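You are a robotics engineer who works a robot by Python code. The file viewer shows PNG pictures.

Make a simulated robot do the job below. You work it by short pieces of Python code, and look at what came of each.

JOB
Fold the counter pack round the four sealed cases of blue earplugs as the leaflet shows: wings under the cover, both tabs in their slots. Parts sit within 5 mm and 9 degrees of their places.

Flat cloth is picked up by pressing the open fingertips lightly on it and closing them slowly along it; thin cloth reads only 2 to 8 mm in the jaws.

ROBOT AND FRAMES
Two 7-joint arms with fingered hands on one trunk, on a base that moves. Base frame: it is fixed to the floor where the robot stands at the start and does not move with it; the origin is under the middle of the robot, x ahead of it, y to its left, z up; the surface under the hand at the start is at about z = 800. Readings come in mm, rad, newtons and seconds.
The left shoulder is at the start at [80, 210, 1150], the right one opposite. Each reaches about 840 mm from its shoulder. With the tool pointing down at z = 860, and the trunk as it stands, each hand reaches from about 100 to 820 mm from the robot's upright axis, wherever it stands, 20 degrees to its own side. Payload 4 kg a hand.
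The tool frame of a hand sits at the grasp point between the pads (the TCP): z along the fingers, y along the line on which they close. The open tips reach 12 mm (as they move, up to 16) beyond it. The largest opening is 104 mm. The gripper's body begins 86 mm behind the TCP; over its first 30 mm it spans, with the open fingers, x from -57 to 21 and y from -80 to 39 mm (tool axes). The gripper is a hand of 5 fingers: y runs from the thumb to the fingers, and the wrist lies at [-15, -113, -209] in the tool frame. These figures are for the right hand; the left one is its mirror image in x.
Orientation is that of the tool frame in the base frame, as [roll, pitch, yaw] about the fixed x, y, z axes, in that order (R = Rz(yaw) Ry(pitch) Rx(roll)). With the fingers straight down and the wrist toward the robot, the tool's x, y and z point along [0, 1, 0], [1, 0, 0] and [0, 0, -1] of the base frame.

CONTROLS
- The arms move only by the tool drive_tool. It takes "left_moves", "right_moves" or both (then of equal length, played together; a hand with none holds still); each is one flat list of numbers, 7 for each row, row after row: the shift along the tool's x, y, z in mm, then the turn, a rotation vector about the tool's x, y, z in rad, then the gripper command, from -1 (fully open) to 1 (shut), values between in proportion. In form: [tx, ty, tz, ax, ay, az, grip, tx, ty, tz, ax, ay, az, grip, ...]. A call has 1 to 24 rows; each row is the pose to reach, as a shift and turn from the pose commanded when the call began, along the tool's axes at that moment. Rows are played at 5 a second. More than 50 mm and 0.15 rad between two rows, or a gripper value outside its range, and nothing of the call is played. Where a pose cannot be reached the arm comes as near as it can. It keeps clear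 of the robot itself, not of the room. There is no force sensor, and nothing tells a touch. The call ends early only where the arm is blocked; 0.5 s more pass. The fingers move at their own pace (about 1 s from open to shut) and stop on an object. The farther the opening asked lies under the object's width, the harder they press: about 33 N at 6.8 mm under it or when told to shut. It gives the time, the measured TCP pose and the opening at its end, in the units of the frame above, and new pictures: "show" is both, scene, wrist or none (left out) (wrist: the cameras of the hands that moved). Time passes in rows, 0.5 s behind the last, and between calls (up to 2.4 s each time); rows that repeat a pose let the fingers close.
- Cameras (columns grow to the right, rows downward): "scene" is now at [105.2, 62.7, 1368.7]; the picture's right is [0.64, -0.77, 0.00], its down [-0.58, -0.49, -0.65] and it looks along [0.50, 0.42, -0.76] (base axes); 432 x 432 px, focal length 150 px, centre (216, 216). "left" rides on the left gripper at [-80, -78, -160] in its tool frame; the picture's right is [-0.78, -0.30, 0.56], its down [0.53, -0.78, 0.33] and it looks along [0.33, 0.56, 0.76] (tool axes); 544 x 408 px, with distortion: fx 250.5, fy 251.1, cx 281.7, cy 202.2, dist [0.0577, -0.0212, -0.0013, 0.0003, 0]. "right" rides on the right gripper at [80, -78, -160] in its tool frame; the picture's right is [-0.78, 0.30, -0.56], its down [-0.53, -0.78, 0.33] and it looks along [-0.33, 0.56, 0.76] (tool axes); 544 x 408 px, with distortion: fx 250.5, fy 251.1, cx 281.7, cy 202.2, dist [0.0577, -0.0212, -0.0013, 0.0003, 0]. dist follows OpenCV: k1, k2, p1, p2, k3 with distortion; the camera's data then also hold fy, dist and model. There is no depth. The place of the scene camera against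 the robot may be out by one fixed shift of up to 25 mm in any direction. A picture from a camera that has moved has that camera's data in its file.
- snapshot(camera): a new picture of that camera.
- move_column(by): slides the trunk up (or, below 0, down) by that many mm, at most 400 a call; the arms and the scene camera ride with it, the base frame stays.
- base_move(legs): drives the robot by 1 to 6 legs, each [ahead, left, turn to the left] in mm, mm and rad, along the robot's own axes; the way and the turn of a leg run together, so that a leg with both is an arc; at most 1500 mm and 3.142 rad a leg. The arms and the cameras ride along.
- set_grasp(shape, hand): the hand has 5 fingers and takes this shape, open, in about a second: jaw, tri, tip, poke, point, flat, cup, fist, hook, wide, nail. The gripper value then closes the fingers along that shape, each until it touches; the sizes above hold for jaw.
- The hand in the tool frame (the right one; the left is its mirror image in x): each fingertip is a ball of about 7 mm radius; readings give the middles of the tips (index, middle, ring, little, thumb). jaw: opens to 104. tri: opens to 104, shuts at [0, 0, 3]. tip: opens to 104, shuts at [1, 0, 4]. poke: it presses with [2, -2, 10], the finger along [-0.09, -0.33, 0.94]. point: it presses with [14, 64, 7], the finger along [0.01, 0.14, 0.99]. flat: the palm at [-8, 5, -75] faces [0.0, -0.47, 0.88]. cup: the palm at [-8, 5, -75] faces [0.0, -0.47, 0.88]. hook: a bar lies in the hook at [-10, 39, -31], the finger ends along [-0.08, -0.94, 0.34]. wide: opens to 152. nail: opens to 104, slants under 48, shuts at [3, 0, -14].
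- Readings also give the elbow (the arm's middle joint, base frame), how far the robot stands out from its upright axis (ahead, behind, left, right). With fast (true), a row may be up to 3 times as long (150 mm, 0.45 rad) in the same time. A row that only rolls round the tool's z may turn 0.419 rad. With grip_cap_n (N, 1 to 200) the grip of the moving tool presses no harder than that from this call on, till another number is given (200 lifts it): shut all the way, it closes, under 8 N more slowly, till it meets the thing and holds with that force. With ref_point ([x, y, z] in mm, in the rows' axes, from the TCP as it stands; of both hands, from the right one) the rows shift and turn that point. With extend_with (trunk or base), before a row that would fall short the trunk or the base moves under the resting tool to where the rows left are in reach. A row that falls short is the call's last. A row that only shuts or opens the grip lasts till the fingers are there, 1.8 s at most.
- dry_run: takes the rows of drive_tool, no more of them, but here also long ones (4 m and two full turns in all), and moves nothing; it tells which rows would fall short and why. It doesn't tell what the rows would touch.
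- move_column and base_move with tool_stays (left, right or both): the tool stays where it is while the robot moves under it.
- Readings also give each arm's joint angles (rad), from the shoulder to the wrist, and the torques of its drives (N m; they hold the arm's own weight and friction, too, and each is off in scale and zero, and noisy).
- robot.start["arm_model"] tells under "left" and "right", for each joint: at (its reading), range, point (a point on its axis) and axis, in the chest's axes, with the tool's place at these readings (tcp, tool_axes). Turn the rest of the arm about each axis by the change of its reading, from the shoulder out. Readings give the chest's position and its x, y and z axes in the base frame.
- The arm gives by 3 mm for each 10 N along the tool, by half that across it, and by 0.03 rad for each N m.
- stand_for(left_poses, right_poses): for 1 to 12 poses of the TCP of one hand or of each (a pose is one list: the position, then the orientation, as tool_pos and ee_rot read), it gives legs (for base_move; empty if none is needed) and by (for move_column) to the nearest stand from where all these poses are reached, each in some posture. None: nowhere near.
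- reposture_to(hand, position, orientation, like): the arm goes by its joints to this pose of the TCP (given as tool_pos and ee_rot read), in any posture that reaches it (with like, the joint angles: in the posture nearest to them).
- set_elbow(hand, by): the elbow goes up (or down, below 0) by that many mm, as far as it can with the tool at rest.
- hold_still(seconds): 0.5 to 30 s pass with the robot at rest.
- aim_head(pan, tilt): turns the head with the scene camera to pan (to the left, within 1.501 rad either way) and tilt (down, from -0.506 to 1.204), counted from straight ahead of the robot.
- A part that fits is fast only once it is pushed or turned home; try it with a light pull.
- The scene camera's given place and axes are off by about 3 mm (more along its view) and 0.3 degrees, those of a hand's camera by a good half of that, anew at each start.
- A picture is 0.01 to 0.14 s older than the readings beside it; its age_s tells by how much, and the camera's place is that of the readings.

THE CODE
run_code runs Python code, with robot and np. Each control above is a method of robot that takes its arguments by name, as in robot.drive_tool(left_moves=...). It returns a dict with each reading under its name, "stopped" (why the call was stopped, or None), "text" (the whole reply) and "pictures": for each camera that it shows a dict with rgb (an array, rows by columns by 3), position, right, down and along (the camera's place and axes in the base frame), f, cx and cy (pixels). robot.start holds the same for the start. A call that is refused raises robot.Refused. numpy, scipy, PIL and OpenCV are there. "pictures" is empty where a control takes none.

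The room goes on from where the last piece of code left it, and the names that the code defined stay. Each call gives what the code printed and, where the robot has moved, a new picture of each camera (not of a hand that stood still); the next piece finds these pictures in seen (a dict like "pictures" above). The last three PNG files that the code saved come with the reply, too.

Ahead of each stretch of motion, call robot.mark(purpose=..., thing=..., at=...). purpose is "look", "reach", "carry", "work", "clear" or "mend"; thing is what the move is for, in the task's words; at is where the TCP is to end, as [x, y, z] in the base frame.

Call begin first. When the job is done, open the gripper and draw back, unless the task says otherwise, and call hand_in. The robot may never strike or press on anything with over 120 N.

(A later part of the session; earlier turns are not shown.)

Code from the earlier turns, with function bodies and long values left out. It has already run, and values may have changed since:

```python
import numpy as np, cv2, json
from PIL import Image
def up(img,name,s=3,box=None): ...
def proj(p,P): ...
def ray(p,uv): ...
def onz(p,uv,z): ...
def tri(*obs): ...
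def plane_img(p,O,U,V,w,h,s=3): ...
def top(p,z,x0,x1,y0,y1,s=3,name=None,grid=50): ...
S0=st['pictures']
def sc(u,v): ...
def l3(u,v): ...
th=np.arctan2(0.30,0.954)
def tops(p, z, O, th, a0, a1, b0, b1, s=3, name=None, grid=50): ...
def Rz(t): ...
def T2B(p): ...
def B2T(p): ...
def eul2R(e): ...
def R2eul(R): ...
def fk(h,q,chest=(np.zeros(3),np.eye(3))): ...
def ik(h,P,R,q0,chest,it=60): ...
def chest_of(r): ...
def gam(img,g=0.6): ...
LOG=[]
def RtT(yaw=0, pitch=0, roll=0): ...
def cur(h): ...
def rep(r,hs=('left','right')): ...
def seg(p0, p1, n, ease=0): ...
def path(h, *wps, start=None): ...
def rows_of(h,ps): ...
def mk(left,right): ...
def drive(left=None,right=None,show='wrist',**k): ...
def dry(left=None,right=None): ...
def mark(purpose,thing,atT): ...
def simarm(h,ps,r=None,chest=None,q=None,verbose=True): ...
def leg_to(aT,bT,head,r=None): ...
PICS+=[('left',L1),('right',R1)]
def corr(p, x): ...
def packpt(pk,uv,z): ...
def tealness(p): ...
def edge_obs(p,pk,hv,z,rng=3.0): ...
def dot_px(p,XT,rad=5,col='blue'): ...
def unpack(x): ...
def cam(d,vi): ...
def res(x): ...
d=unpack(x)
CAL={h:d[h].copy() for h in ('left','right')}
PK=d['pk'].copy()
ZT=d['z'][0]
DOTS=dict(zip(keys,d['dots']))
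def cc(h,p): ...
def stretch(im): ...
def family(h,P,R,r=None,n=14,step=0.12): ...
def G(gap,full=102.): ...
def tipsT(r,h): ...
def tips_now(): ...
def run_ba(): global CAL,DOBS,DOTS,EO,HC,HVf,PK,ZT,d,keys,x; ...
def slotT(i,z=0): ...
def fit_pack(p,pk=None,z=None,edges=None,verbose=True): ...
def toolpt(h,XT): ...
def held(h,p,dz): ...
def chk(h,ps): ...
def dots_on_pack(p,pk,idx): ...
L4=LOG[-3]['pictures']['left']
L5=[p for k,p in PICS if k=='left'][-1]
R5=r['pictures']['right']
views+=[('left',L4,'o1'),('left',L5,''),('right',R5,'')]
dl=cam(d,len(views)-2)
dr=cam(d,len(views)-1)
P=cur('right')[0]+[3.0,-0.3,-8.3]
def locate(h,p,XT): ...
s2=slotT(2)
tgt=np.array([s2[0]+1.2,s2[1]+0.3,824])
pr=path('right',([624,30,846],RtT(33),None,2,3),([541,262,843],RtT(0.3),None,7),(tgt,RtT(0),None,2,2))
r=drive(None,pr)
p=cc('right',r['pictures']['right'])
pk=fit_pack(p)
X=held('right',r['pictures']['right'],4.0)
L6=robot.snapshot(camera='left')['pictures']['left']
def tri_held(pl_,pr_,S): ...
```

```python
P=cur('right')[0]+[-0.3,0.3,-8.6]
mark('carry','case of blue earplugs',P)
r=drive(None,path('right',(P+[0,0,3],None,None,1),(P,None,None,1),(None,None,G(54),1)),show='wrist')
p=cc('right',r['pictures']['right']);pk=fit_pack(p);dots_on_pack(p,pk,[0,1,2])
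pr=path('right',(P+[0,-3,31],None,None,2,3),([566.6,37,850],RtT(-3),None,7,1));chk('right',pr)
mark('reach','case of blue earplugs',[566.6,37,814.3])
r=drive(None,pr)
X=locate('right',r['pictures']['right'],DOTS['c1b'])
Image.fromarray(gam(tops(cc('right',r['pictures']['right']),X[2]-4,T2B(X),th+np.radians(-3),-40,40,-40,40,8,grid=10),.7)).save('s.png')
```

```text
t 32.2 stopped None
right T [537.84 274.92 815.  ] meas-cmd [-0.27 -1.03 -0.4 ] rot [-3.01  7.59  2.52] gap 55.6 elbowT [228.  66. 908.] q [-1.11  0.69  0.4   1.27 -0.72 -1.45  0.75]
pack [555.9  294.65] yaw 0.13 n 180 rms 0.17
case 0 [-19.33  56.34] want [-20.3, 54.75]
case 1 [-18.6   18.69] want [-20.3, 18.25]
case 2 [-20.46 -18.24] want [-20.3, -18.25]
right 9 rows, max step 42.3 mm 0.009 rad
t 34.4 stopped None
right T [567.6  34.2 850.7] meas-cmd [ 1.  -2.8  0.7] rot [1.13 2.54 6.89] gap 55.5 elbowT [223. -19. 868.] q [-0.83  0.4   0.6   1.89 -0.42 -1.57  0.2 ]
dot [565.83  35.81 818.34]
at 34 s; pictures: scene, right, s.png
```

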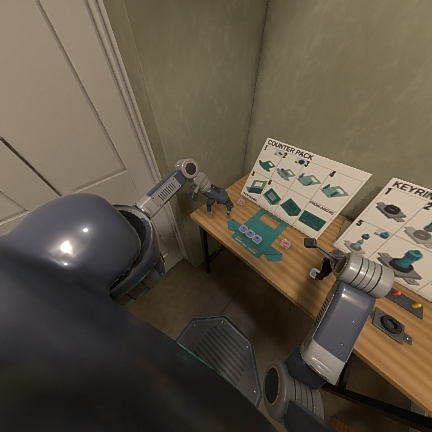

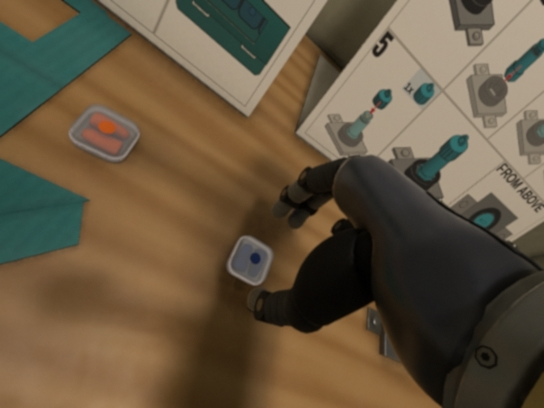

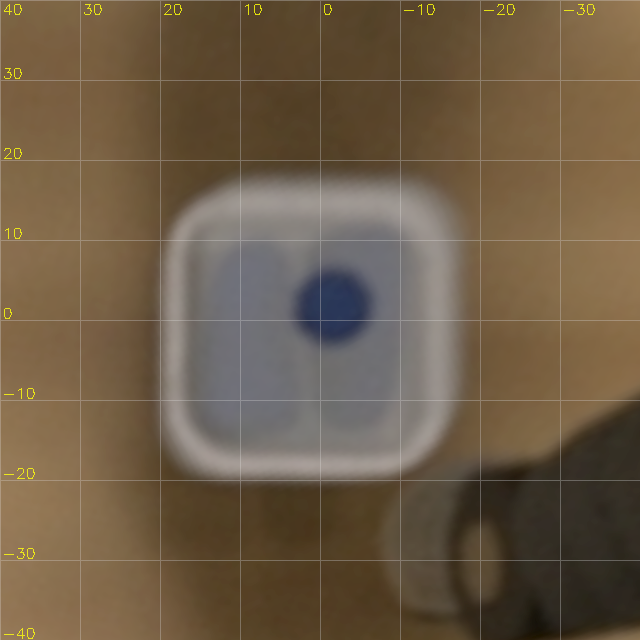

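```python
mark('reach','case of blue earplugs',[566.4,37.3,814])
r=drive(None,path('right',([566.4,37.3,814],None,None,3,2),(None,None,1.0,1)),show='none',grip_cap_n=10)
assert 26<r['right_finger_gap']<37
s3=slotT(3);tgt=np.array([s3[0]+1.0,s3[1]+0.3,824])
pr=path('right',([565,41,842],RtT(-3),None,2,3),([539,226,841],RtT(0),None,5),(tgt,RtT(0),None,2,2));chk('right',pr)
mark('carry','case of blue earplugs',tgt)
r=drive(None,pr)
p=cc('right',r['pictures']['right']);pk=fit_pack(p);X=held('right',r['pictures']['right'],4.0);print('rel',X[:2]-pk[:2]);dots_on_pack(p,pk,[0,1,2])
a=tops(dict(p,rgb=gam(p['rgb'],.7)),ZT+HC-2,[0,0],th,470,600,190,380,8,'s.png',10)
```

```text
t 37.0 stopped None
right T [567.05  35.11 814.6 ] meas-cmd [ 0.65 -2.19  0.6 ] rot [0.13 2.59 5.89] gap 28.9 elbowT [210. -37. 862.] q [-0.85  0.31  0.61  1.84 -0.39 -1.46  0.27]
right 9 rows, max step 37.4 mm 0.010 rad
t 39.3 stopped None
right T [536.91 238.63 824.8 ] meas-cmd [-1.38 -0.52  0.8 ] rot [-5.   -0.61  5.53] gap 28.7 elbowT [224.  44. 897.] q [-1.09  0.61  0.4   1.43 -0.67 -1.49  0.67]
pack [556.64 292.33] yaw 0.22 n 166 rms 0.26
right held dot [535.63 238.56 828.  ] in cmd frame [-0.59 -2.66 -4.  ]
rel [-21.   -53.77]
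case 0 [-19.18  56.56] want [-20.3, 54.75]
case 1 [-18.45  18.72] want [-20.3, 18.25]
case 2 [-20.25 -18.3 ] want [-20.3, -18.25]
at 39 s; pictures: scene, right, s.png
```

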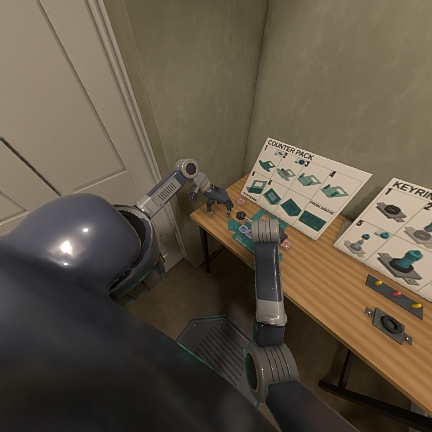

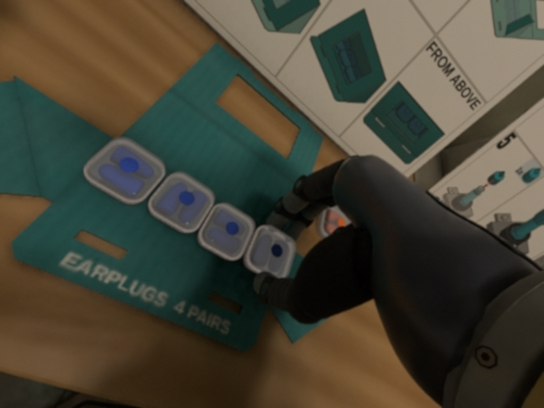

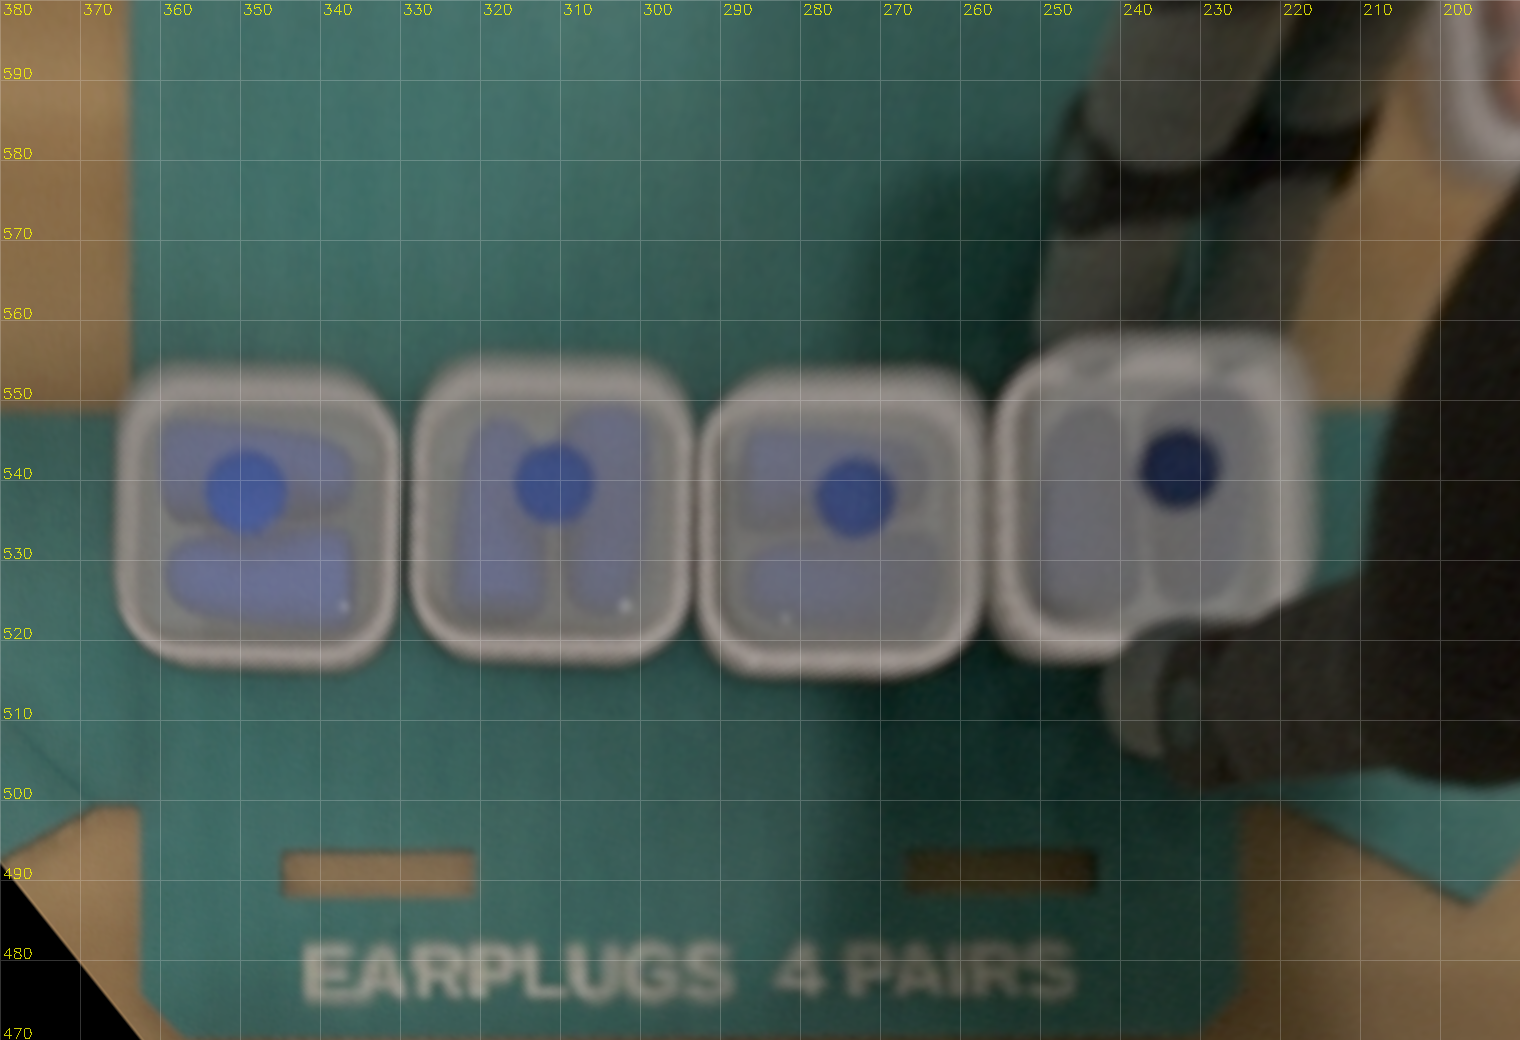

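```python
P=cur('right')[0]+[-0.6,-0.2,-8.6]
mark('carry','case of blue earplugs',P)
r=drive(None,path('right',(P+[0,0,3],None,None,1),(P,None,None,1),(None,None,G(54),1)),show='wrist')
p=cc('right',r['pictures']['right']);pk=fit_pack(p);dots_on_pack(p,pk,[0,1,2,3]);print(r['right_joint torques'],r['right_fingertips'])
mark('work','counter pack (hold the floor down)',P+[0,0,-5.4])
r=drive(None,path('right',(P+[0,0,-5.4],None,None,2)),show='wrist');print(r['right_joint torques'],r['right_fingertips'])
print('tips',tipsT(r,'right'),'cam z',r['pictures']['right']['position'][2])
mark('reach','left wing of the counter pack',[495,425,815])
r=rep(robot.set_grasp(shape='nail',hand='left'));print(r['left_fingertips'],r['right_joint torques'])
```

```text
t 41.1 stopped None
right T [536.93 237.68 815.2 ] meas-cmd [-0.77 -1.27 -0.2 ] rot [-5.   -0.61  5.53] gap 55.3 elbowT [222.  40. 892.] q [-1.09  0.6   0.4   1.41 -0.67 -1.47  0.68]
pack [557.58 293.52] yaw 0.1 n 162 rms 0.35
case 0 [-19.07  56.4 ] want [-20.3, 54.75]
case 1 [-18.33  18.52] want [-20.3, 18.25]
case 2 [-20.11 -18.57] want [-20.3, -18.25]
case 3 [-20.37 -54.68] want [-20.3, -54.75]
[0.24, 11.53, -1.33, 4.13, -0.63, 0.61, -0.02] [[9.1, 34.1, 4.2], [-7.5, 33.4, 4.3], [-24.1, -6.9, -56.0], [-37.3, -8.1, -63.2], [-0.3, -36.0, 3.4]]
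t 42.0 stopped None
right T [537.36 238.38 813.7 ] meas-cmd [-0.33 -0.56  3.7 ] rot [-1.   -1.59  4.53] gap 55.1 elbowT [222.  40. 892.] q [-1.09  0.6   0.4   1.41 -0.67 -1.46  0.69]
[0.41, 9.17, -0.43, 1.81, -0.2, 0.06, -0.06] [[9.1, 34.1, 4.2], [-8.7, 34.3, 4.2], [-24.1, -6.9, -56.0], [-37.5, -7.5, -62.6], [-1.3, -36.5, 2.8]]
tips [[571.42 247.63 809.55]
 [571.7  229.83 809.56]
 [530.48 214.31 869.71]
 [529.93 200.91 876.33]
 [500.87 236.91 810.84]] cam z 973.6
t 42.9 stopped None
left T [494.53 466.22 865.2 ] meas-cmd [-0.47  1.22  0.2 ] rot [-7.49 -1.84  1.94] gap 91.1 elbowT [140. 556. 976.] q [ 1.35  0.96 -1.22  1.61  1.41 -1.43 -0.8 ]
right T [537.1  238.57 813.5 ] meas-cmd [-0.59 -0.38  3.5 ] rot [ 0.01 -3.59  4.53] gap 54.8 elbowT [227.  42. 893.] q [-1.09  0.59  0.4   1.41 -0.67 -1.46  0.69]
[[0.3, 57.9, 1.7], [9.0, -3.6, -45.3], [25.0, -7.3, -56.1], [36.1, -7.6, -62.6], [0.1, -59.1, 2.3]] [0.43, 8.81, -0.37, 1.59, -0.19, 0.01, -0.13]
at 43 s; pictures: scene, right, left
```

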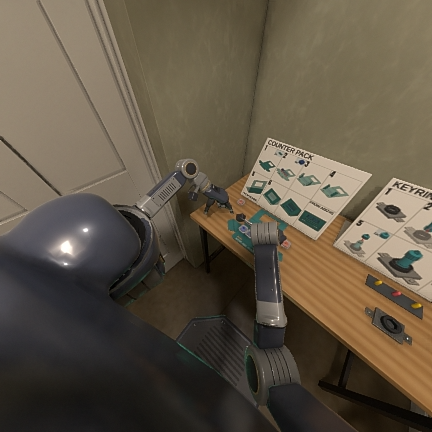

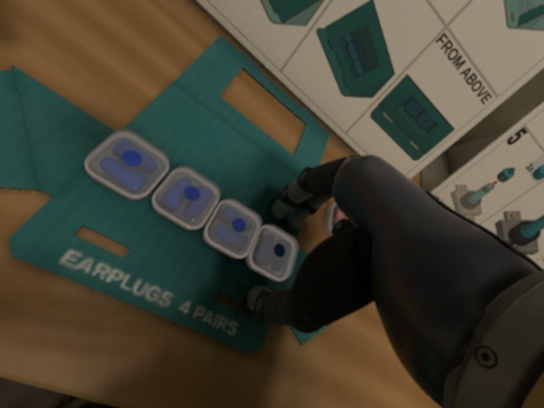

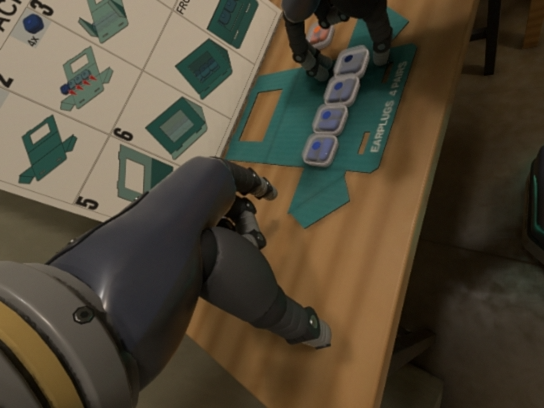

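```python
ZT=802.0
def PU(u,v,z=0): return B2T(packpt(PK,[u,v],ZT+z)[0])
def UV(X): X=np.asarray(X,float); return (X-[PK[0],PK[1],ZT])@Rz(PK[2])
R_=RtT(-45,-10)
thumb=PU(-38.5-10,134.5+10,26)
Ptcp=thumb-R_@np.array([0,-27,0])
pl=path('left',(Ptcp,R_,None,4,1));pl=[(a,b,G(40,104)) for a,b,c in pl];chk('left',pl);simarm('left',pl[-1:])
mark('reach','left wing of the counter pack',Ptcp)
r=drive(pl,None,grip_cap_n=10);print(r['left_fingertips'],UV(tipsT(r,'left')))
up(gam(r['pictures']['left']['rgb'],.6),'l.png',8,(220,160,370,330))
Rr=robot.snapshot(camera='right')['pictures']['right'];up(gam(Rr['rgb'],.6),'r.png',5,(0,0,220,260))
```

```text
left 4 rows, max step 19.2 mm 0.052 rad
left 0 q [ 1.31  0.8  -1.24  1.56  1.4  -1.26 -0.9 ] err 0.0 elb [144. 523. 938.] wr [ 433.  535. 1019.]
t 45.0 stopped None
left T [527.88 419.57 832.8 ] meas-cmd [0.41 0.34 0.11] rot [-0.76  4.91  3.92] gap 39.3 elbowT [146. 519. 936.] q [ 1.32  0.79 -1.23  1.57  1.38 -1.27 -0.89]
[[-1.9, 24.1, -13.7], [9.5, -3.7, -47.8], [25.3, -6.8, -57.3], [35.5, -7.9, -62.4], [-0.6, -26.4, -14.8]] [[-15.46 109.59  48.42]
 [-30.85 141.19  77.23]
 [-22.99 155.71  86.  ]
 [-17.16 164.33  90.79]
 [-49.94 145.74  40.88]]
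at 45 s; pictures: scene, left, l.png, r.png
```

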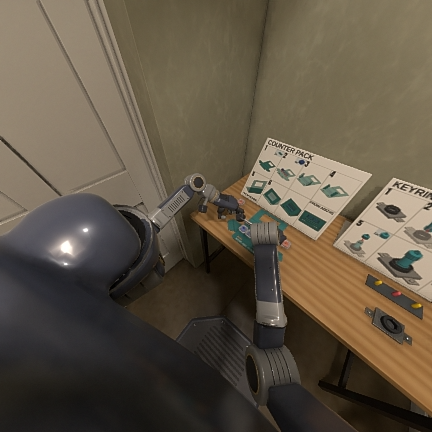

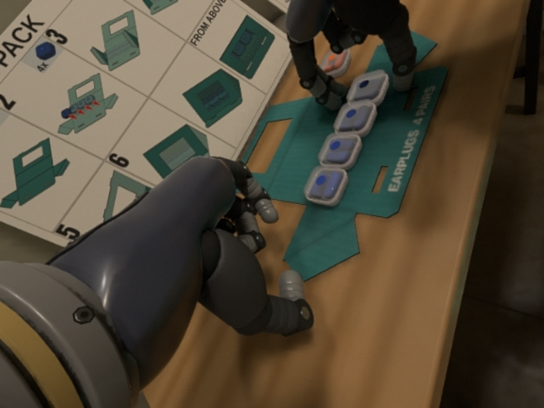

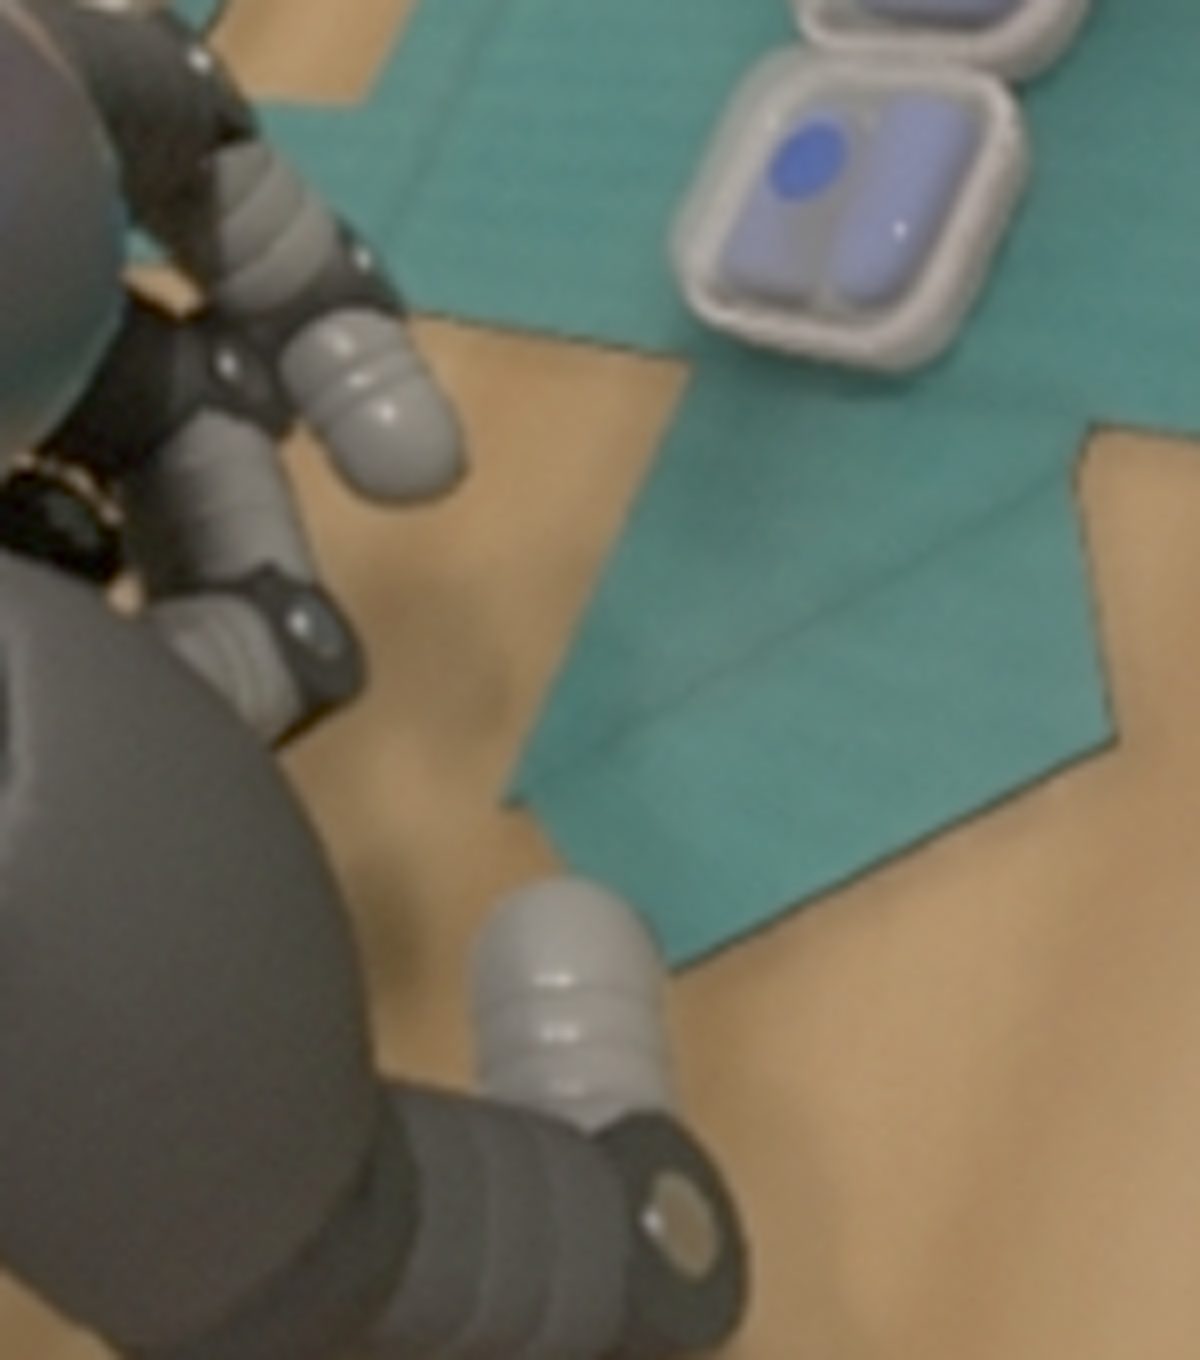

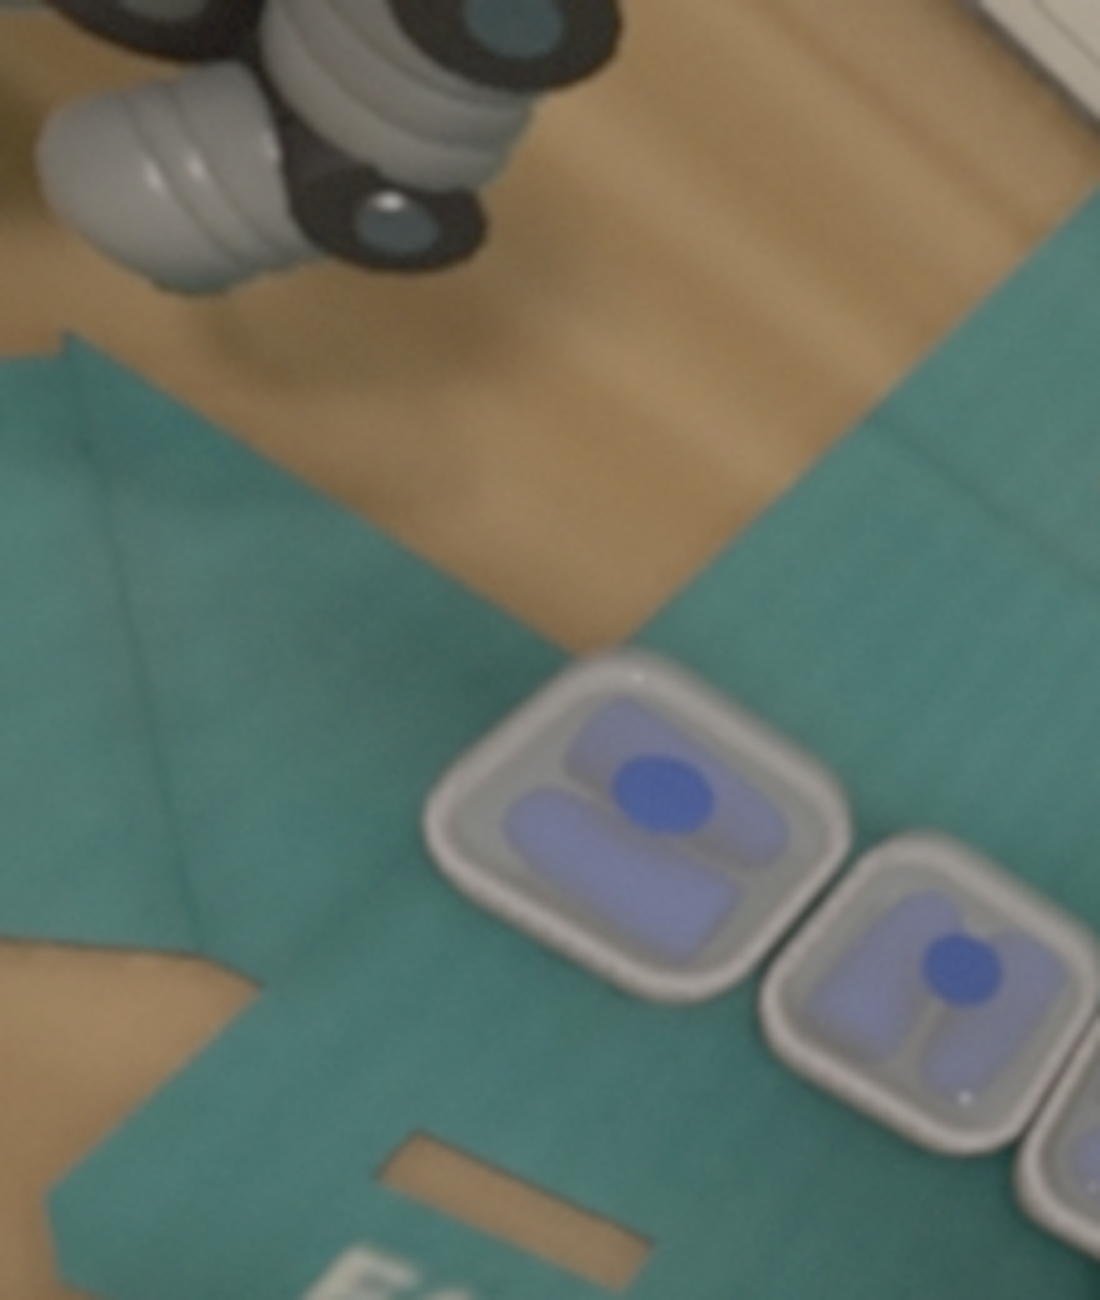

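```python
def camtool(h):
    s=-1 if h=='left' else 1
    p=dict(S0[h]);p['position']=np.array([80.*s,-78,-160]);p['along']=np.array([-.333*s,.5556,.7618]);p['right']=np.array([-.7766,.2963*s,-.556*s]);p['down']=np.cross(p['along'],p['right'])
    return corr(p,CAL[h])
ct=camtool('left')
def onplane(p,uv,ax,val):
    dd=ray(p,uv);return p['position']+dd*(val-p['position'][ax])/dd[ax]
def px8(u,v,x0,y0,s=8): return (x0+(u+.5)/s-.5,y0+(v+.5)/s-.5)
print('open: tip px',proj(ct,[-.7,-59.5,1.6]))
for xx in(-8,-10): print('open hub',onplane(ct,px8(900,1350,200,150),0,xx),'nail hub',onplane(ct,px8(680,1222,220,160),0,xx))
for yy in (-66,-67.5,-69): print('nail edge ends',onplane(ct,px8(921,1590,200,150),1,yy),onplane(ct,px8(1043,1572,200,150),1,yy))
for nm,X in (('thumb',[-.6,-26.4,-14.8]),('index',[-1.9,24.1,-13.7])): print(nm,(proj(ct,X)-[220,160]+.5)*8)
print('index hub',onplane(ct,px8(362,262,220,160),0,-9))
Rc=cc('right',Rr);tp=tipsT(r,'left');print('index in right cam',(proj(Rc,T2B(tp[0]))+.5)*5)
Pl=np.array(r['left_tool_pos']);Rl=eul2R(r['left_ee_rot'])
q=dict(Rc);q['position']=Rl.T@(Rc['position']-Pl)
for k in('right','down','along'): q[k]=Rl.T@Rc[k]
print('right cam in left tool frame',q['position'])
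print('index hub tri',tri((ct,px8(362,262,220,160)),(q,px8(397,222,0,0,5))))
Image.fromarray(gam(plane_img(q,[-1.9,-10,-60],[0,1,0],[0,0,1],70,70,16),.6)).save('s.png')
Image.fromarray(gam(plane_img(dict(ct,rgb=r['pictures']['left']['rgb']),[-1,-70,-70],[0,1,0],[0,0,1],130,90,12),.6)).save('l.png')
```

```text
open: tip px [319.66 333.3 ]
open hub [ -8.   -52.96 -16.18] nail hub [ -8.   -49.6  -22.71]
open hub [-10.   -53.64 -20.2 ] nail hub [-10.   -50.38 -26.55]
nail edge ends [  4.72 -66.    -0.94] [  9.9  -66.    32.17]
nail edge ends [ -6.32 -67.5  -21.77] [ -1.81 -67.5    7.03]
nail edge ends [-17.35 -69.   -42.61] [-13.52 -69.   -18.11]
thumb [556.59 967.35]
index [409.66 466.31]
index hub [ -9.    40.74 -22.87]
index in right cam [ 99.69 189.22]
right cam in left tool frame [-119.86   47.33 -131.98]
index hub tri (array([ -7.1 ,  44.24, -18.3 ]), [array([0.56, 0.08]), array([ 0.12, -1.11])])
at 45 s; pictures: s.png, l.png
```

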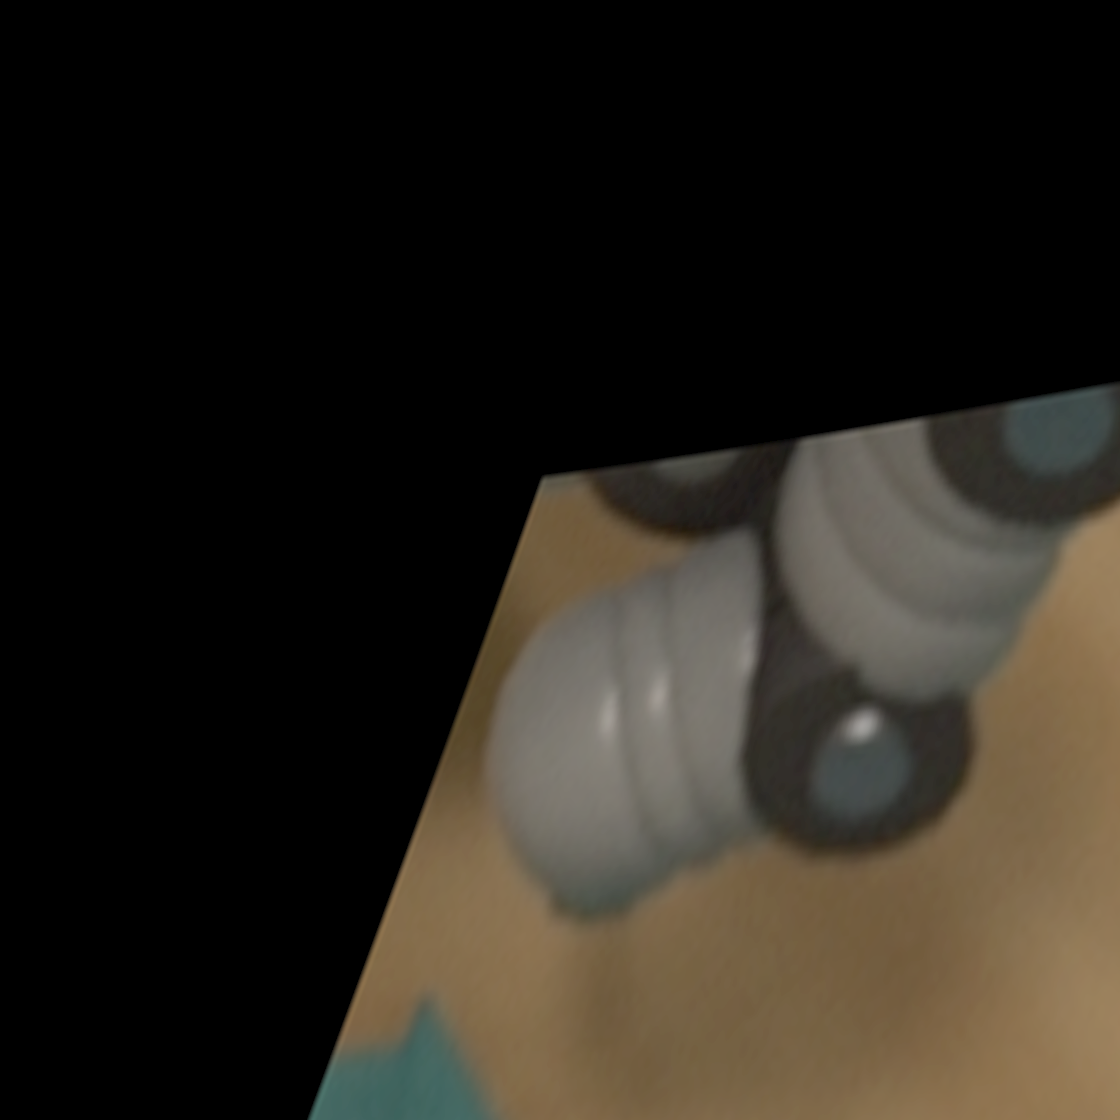

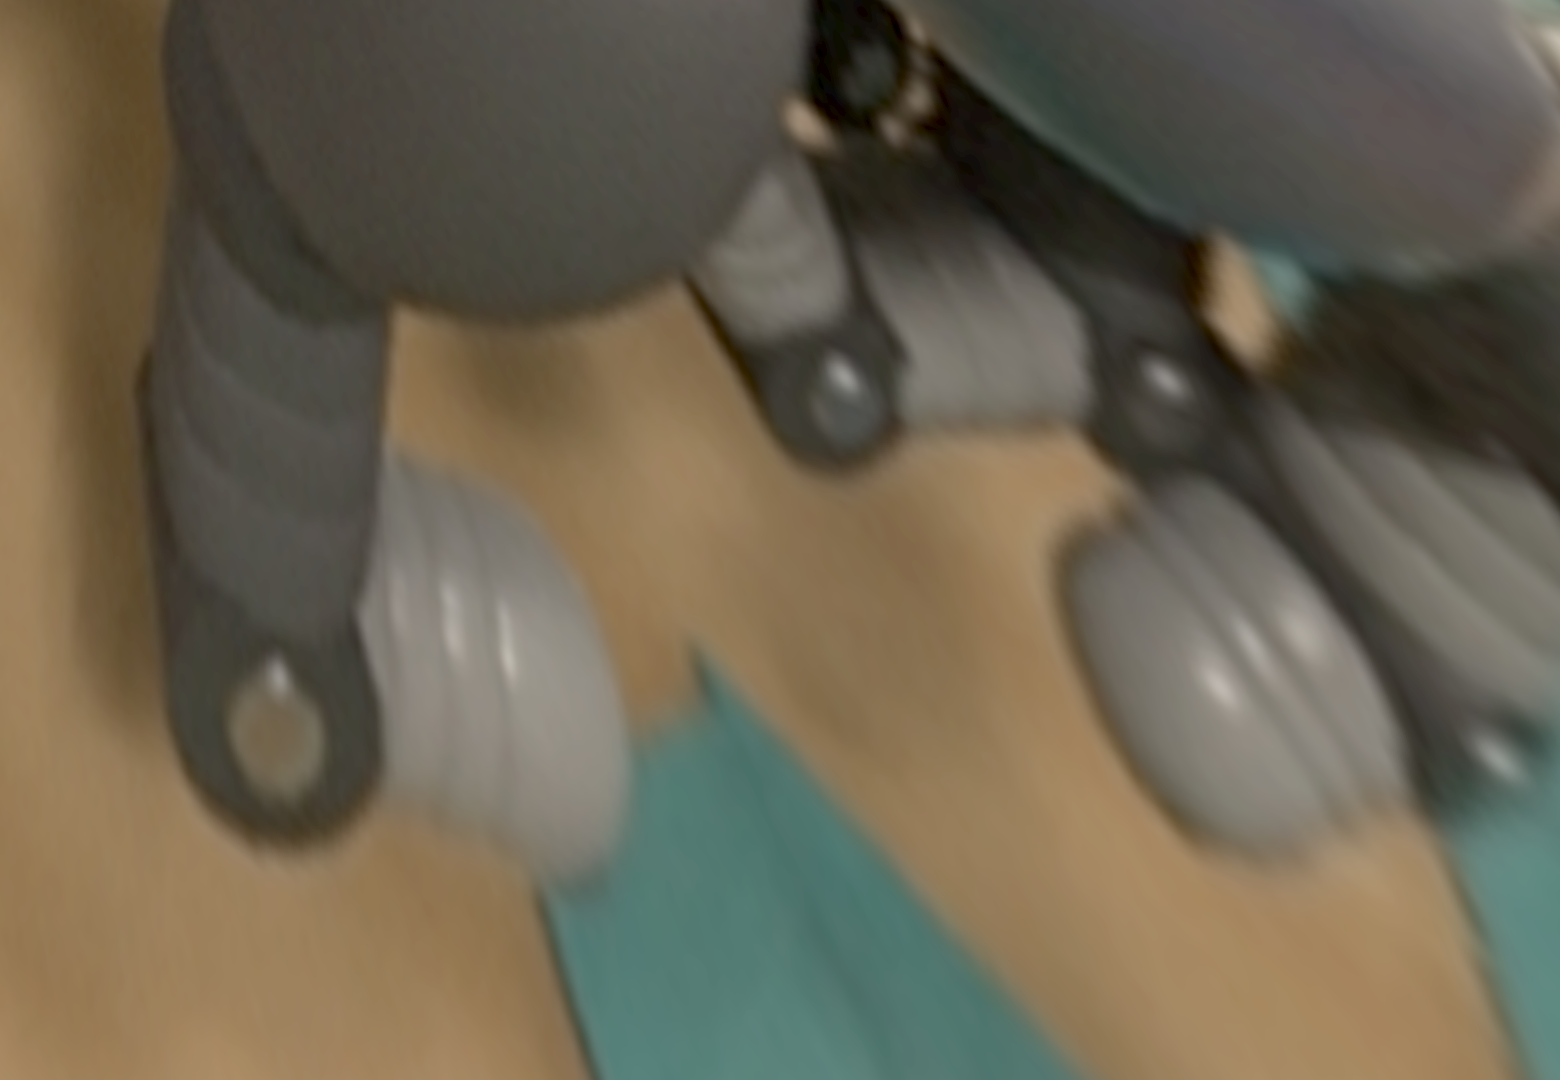

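```python
TH={'left':np.array([-0.6,-26.4,-14.8])}
def thumbpose(h,uvz,R,g=None,n=1,e=0): return (PU(*uvz)-R@TH[h],R,g,n,e)
E_=np.array([-35.0,137.9]);n_=np.array([.705,-.709])
R_=RtT(-45,-7)
pl=path('left',thumbpose('left',[*(E_-8*n_),13],R_,n=2,e=2),thumbpose('left',[*(E_-7*n_),7],R_,n=2))
mark('work','left wing of the counter pack',pl[-1][0])
t0=np.array(r['left_joint torques'])
r=drive(pl,None);print(r['left_fingertips'],UV(tipsT(r,'left')[[0,4]]),np.array(r['left_joint torques'])-t0)
p=cc('left',r['pictures']['left']);pk=fit_pack(p)
up(gam(r['pictures']['left']['rgb'],.6),'l.png',10,(250,200,370,330))
```

```text
t 46.1 stopped None
left T [535.91 415.79 797.9 ] meas-cmd [-1.55 -1.25  0.37] rot [-5.97  6.76  4.92] gap 40.4 elbowT [155. 520. 933.] q [ 1.27  0.78 -1.28  1.5   1.34 -1.22 -0.9 ]
[[-2.3, 27.4, -14.6], [10.5, -3.7, -47.1], [25.2, -7.2, -55.8], [36.3, -8.1, -61.5], [-1.5, -27.5, -14.7]] [[ -4.78 102.75  13.74]
 [-42.91 141.71   7.17]] [ 0.08  0.56  0.28  0.4   0.02 -0.06  0.  ]
pack [557.32 294.48] yaw 0.08 n 148 rms 0.31
at 46 s; pictures: scene, left, l.png
```

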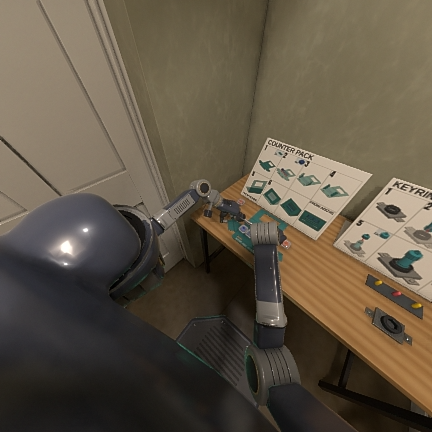

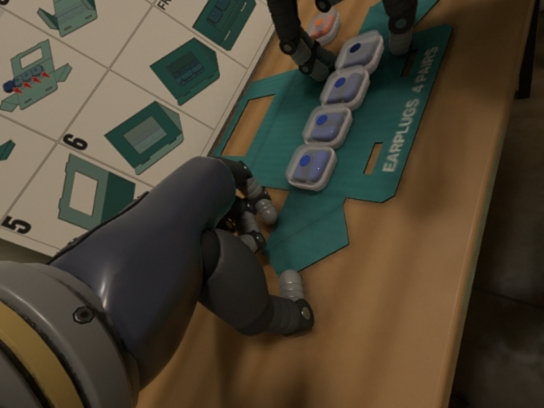

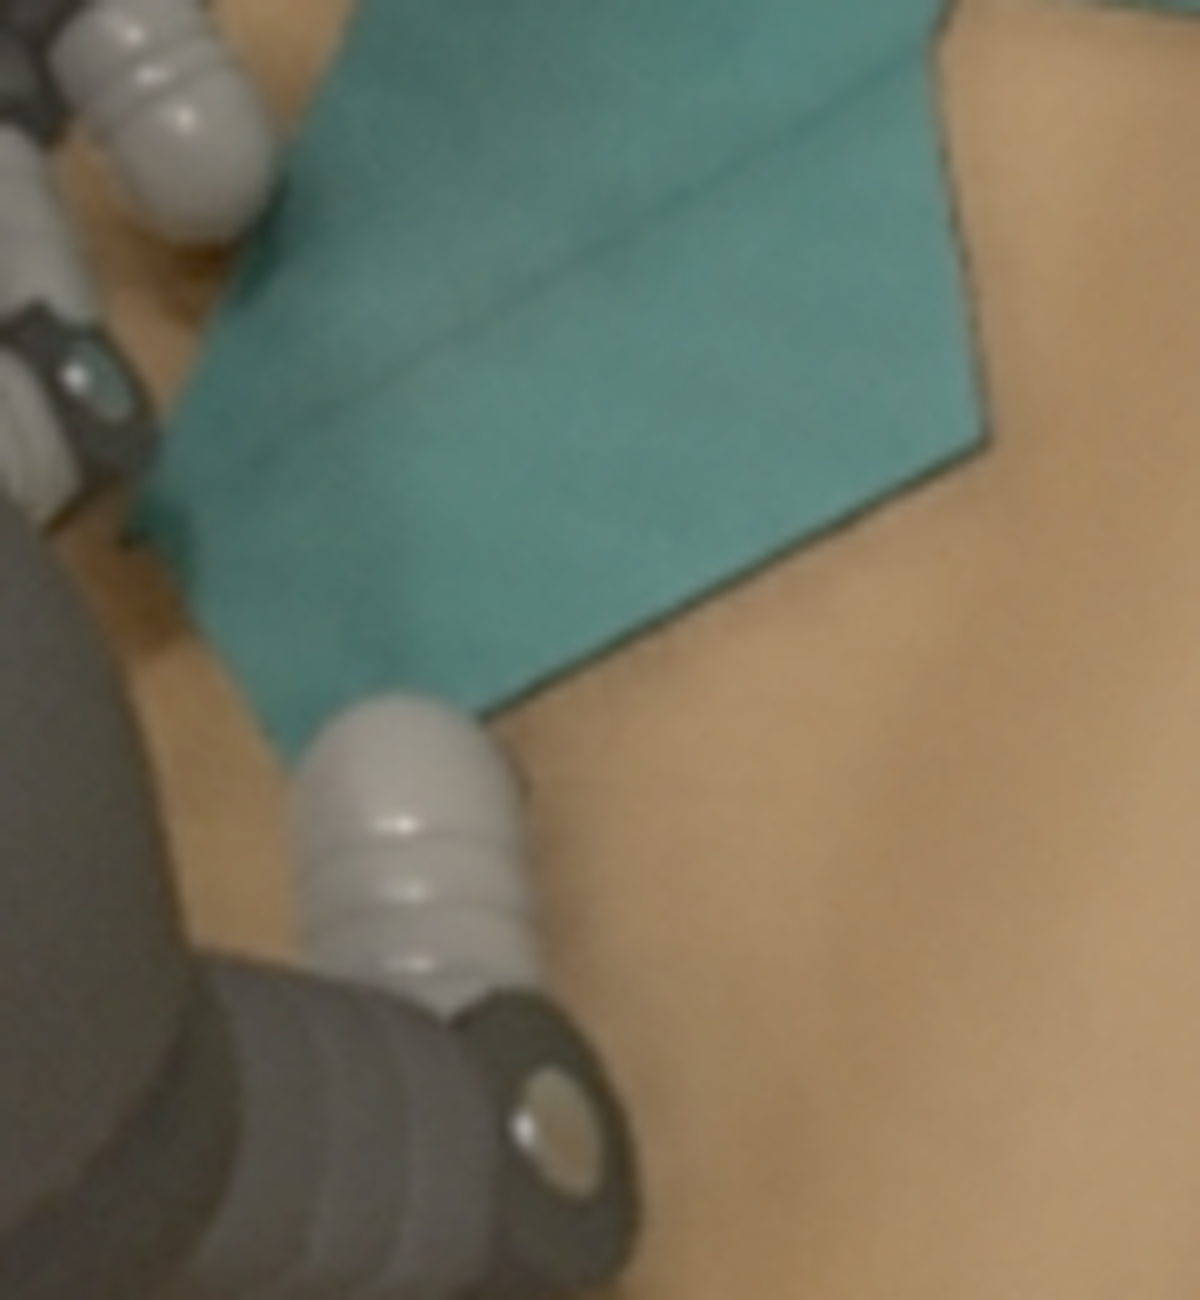

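```python
def force(h,r,tref):
    q=r[h+'_joint angles'];p,Rt,pts,ax=fk(h,q,chest_of(r));J=np.cross(ax,p-pts)/1000
    w=np.array([1/.5,1/.5,1/.3,1/.3,1/.1,1/.08,1/.08]);dt=np.array(r[h+'_joint torques'])-tref
    return B2T(-np.linalg.lstsq(J*w[:,None],dt*w,rcond=None)[0])
t0=np.array(r['left_joint torques'])
pl=path('left',thumbpose('left',[*(E_-6*n_+[.7,.7]),4.5],R_,n=1))
r=drive(pl,None);print(r['left_fingertips'],UV(tipsT(r,'left')[[0,4]]),np.array(r['left_joint torques'])-t0,force('left',r,t0))
```

```text
t 46.8 stopped None
left T [538.79 417.61 796.  ] meas-cmd [-0.08  0.58  0.97] rot [-4.55  5.35  4.93] gap 40.4 elbowT [155. 520. 936.] q [ 1.26  0.78 -1.27  1.49  1.34 -1.21 -0.91]
[[-2.3, 27.4, -14.6], [10.5, -3.7, -47.1], [25.2, -7.2, -55.8], [36.3, -8.1, -61.5], [-1.5, -27.5, -14.7]] [[ -1.92 104.54  11.83]
 [-40.04 143.51   5.27]] [-0.99  0.19 -0.38 -1.38 -0.26  0.05 -0.03] [-1.38  0.06  3.08]
at 47 s; pictures: scene
```

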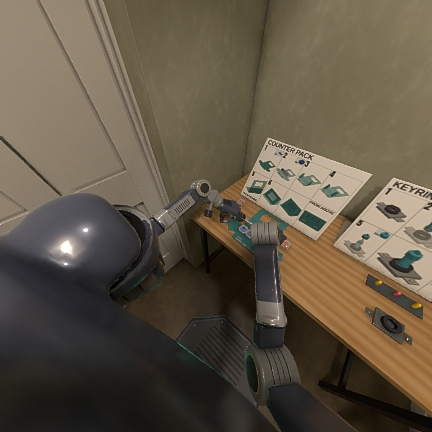

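```python
pl=path('left',thumbpose('left',[*(E_-4*n_+[.3,.3]),3.5],R_,n=1),thumbpose('left',[*(E_+4.5*n_+[.3,.3]),3.5],R_,n=4))
mark('work','left wing of the counter pack',pl[-1][0])
r=drive(pl,None);print(r['left_fingertips'],UV(tipsT(r,'left')[[0,4]]),np.array(r['left_joint torques'])-t0,force('left',r,t0))
p=cc('left',r['pictures']['left']);pk=fit_pack(p)
up(gam(r['pictures']['left']['rgb'],.6),'l.png',10,(250,200,370,330))
Rr2=robot.snapshot(camera='right')['pictures']['right'];up(gam(Rr2['rgb'],.6),'r.png',5,(0,0,220,260))
```

```text
t 48.1 stopped None
left T [544.93 411.8  796.1 ] meas-cmd [-0.95  2.6   2.07] rot [1.8  6.07 6.92] gap 40.7 elbowT [162. 520. 935.] q [ 1.22  0.79 -1.27  1.48  1.32 -1.2  -0.89]
[[-2.3, 27.4, -14.6], [10.5, -3.7, -47.1], [25.2, -7.2, -55.8], [36.3, -8.1, -61.5], [-1.2, -29.2, -15.5]] [[  4.26  98.63  11.8 ]
 [-35.   139.04   6.1 ]] [-3.3  -2.42 -1.57 -1.25  0.16  0.12  0.03] [-3.81  4.3   6.74]
pack [561.27 291.49] yaw -2.27 n 149 rms 0.3
at 48 s; pictures: scene, left, l.png, r.png
```

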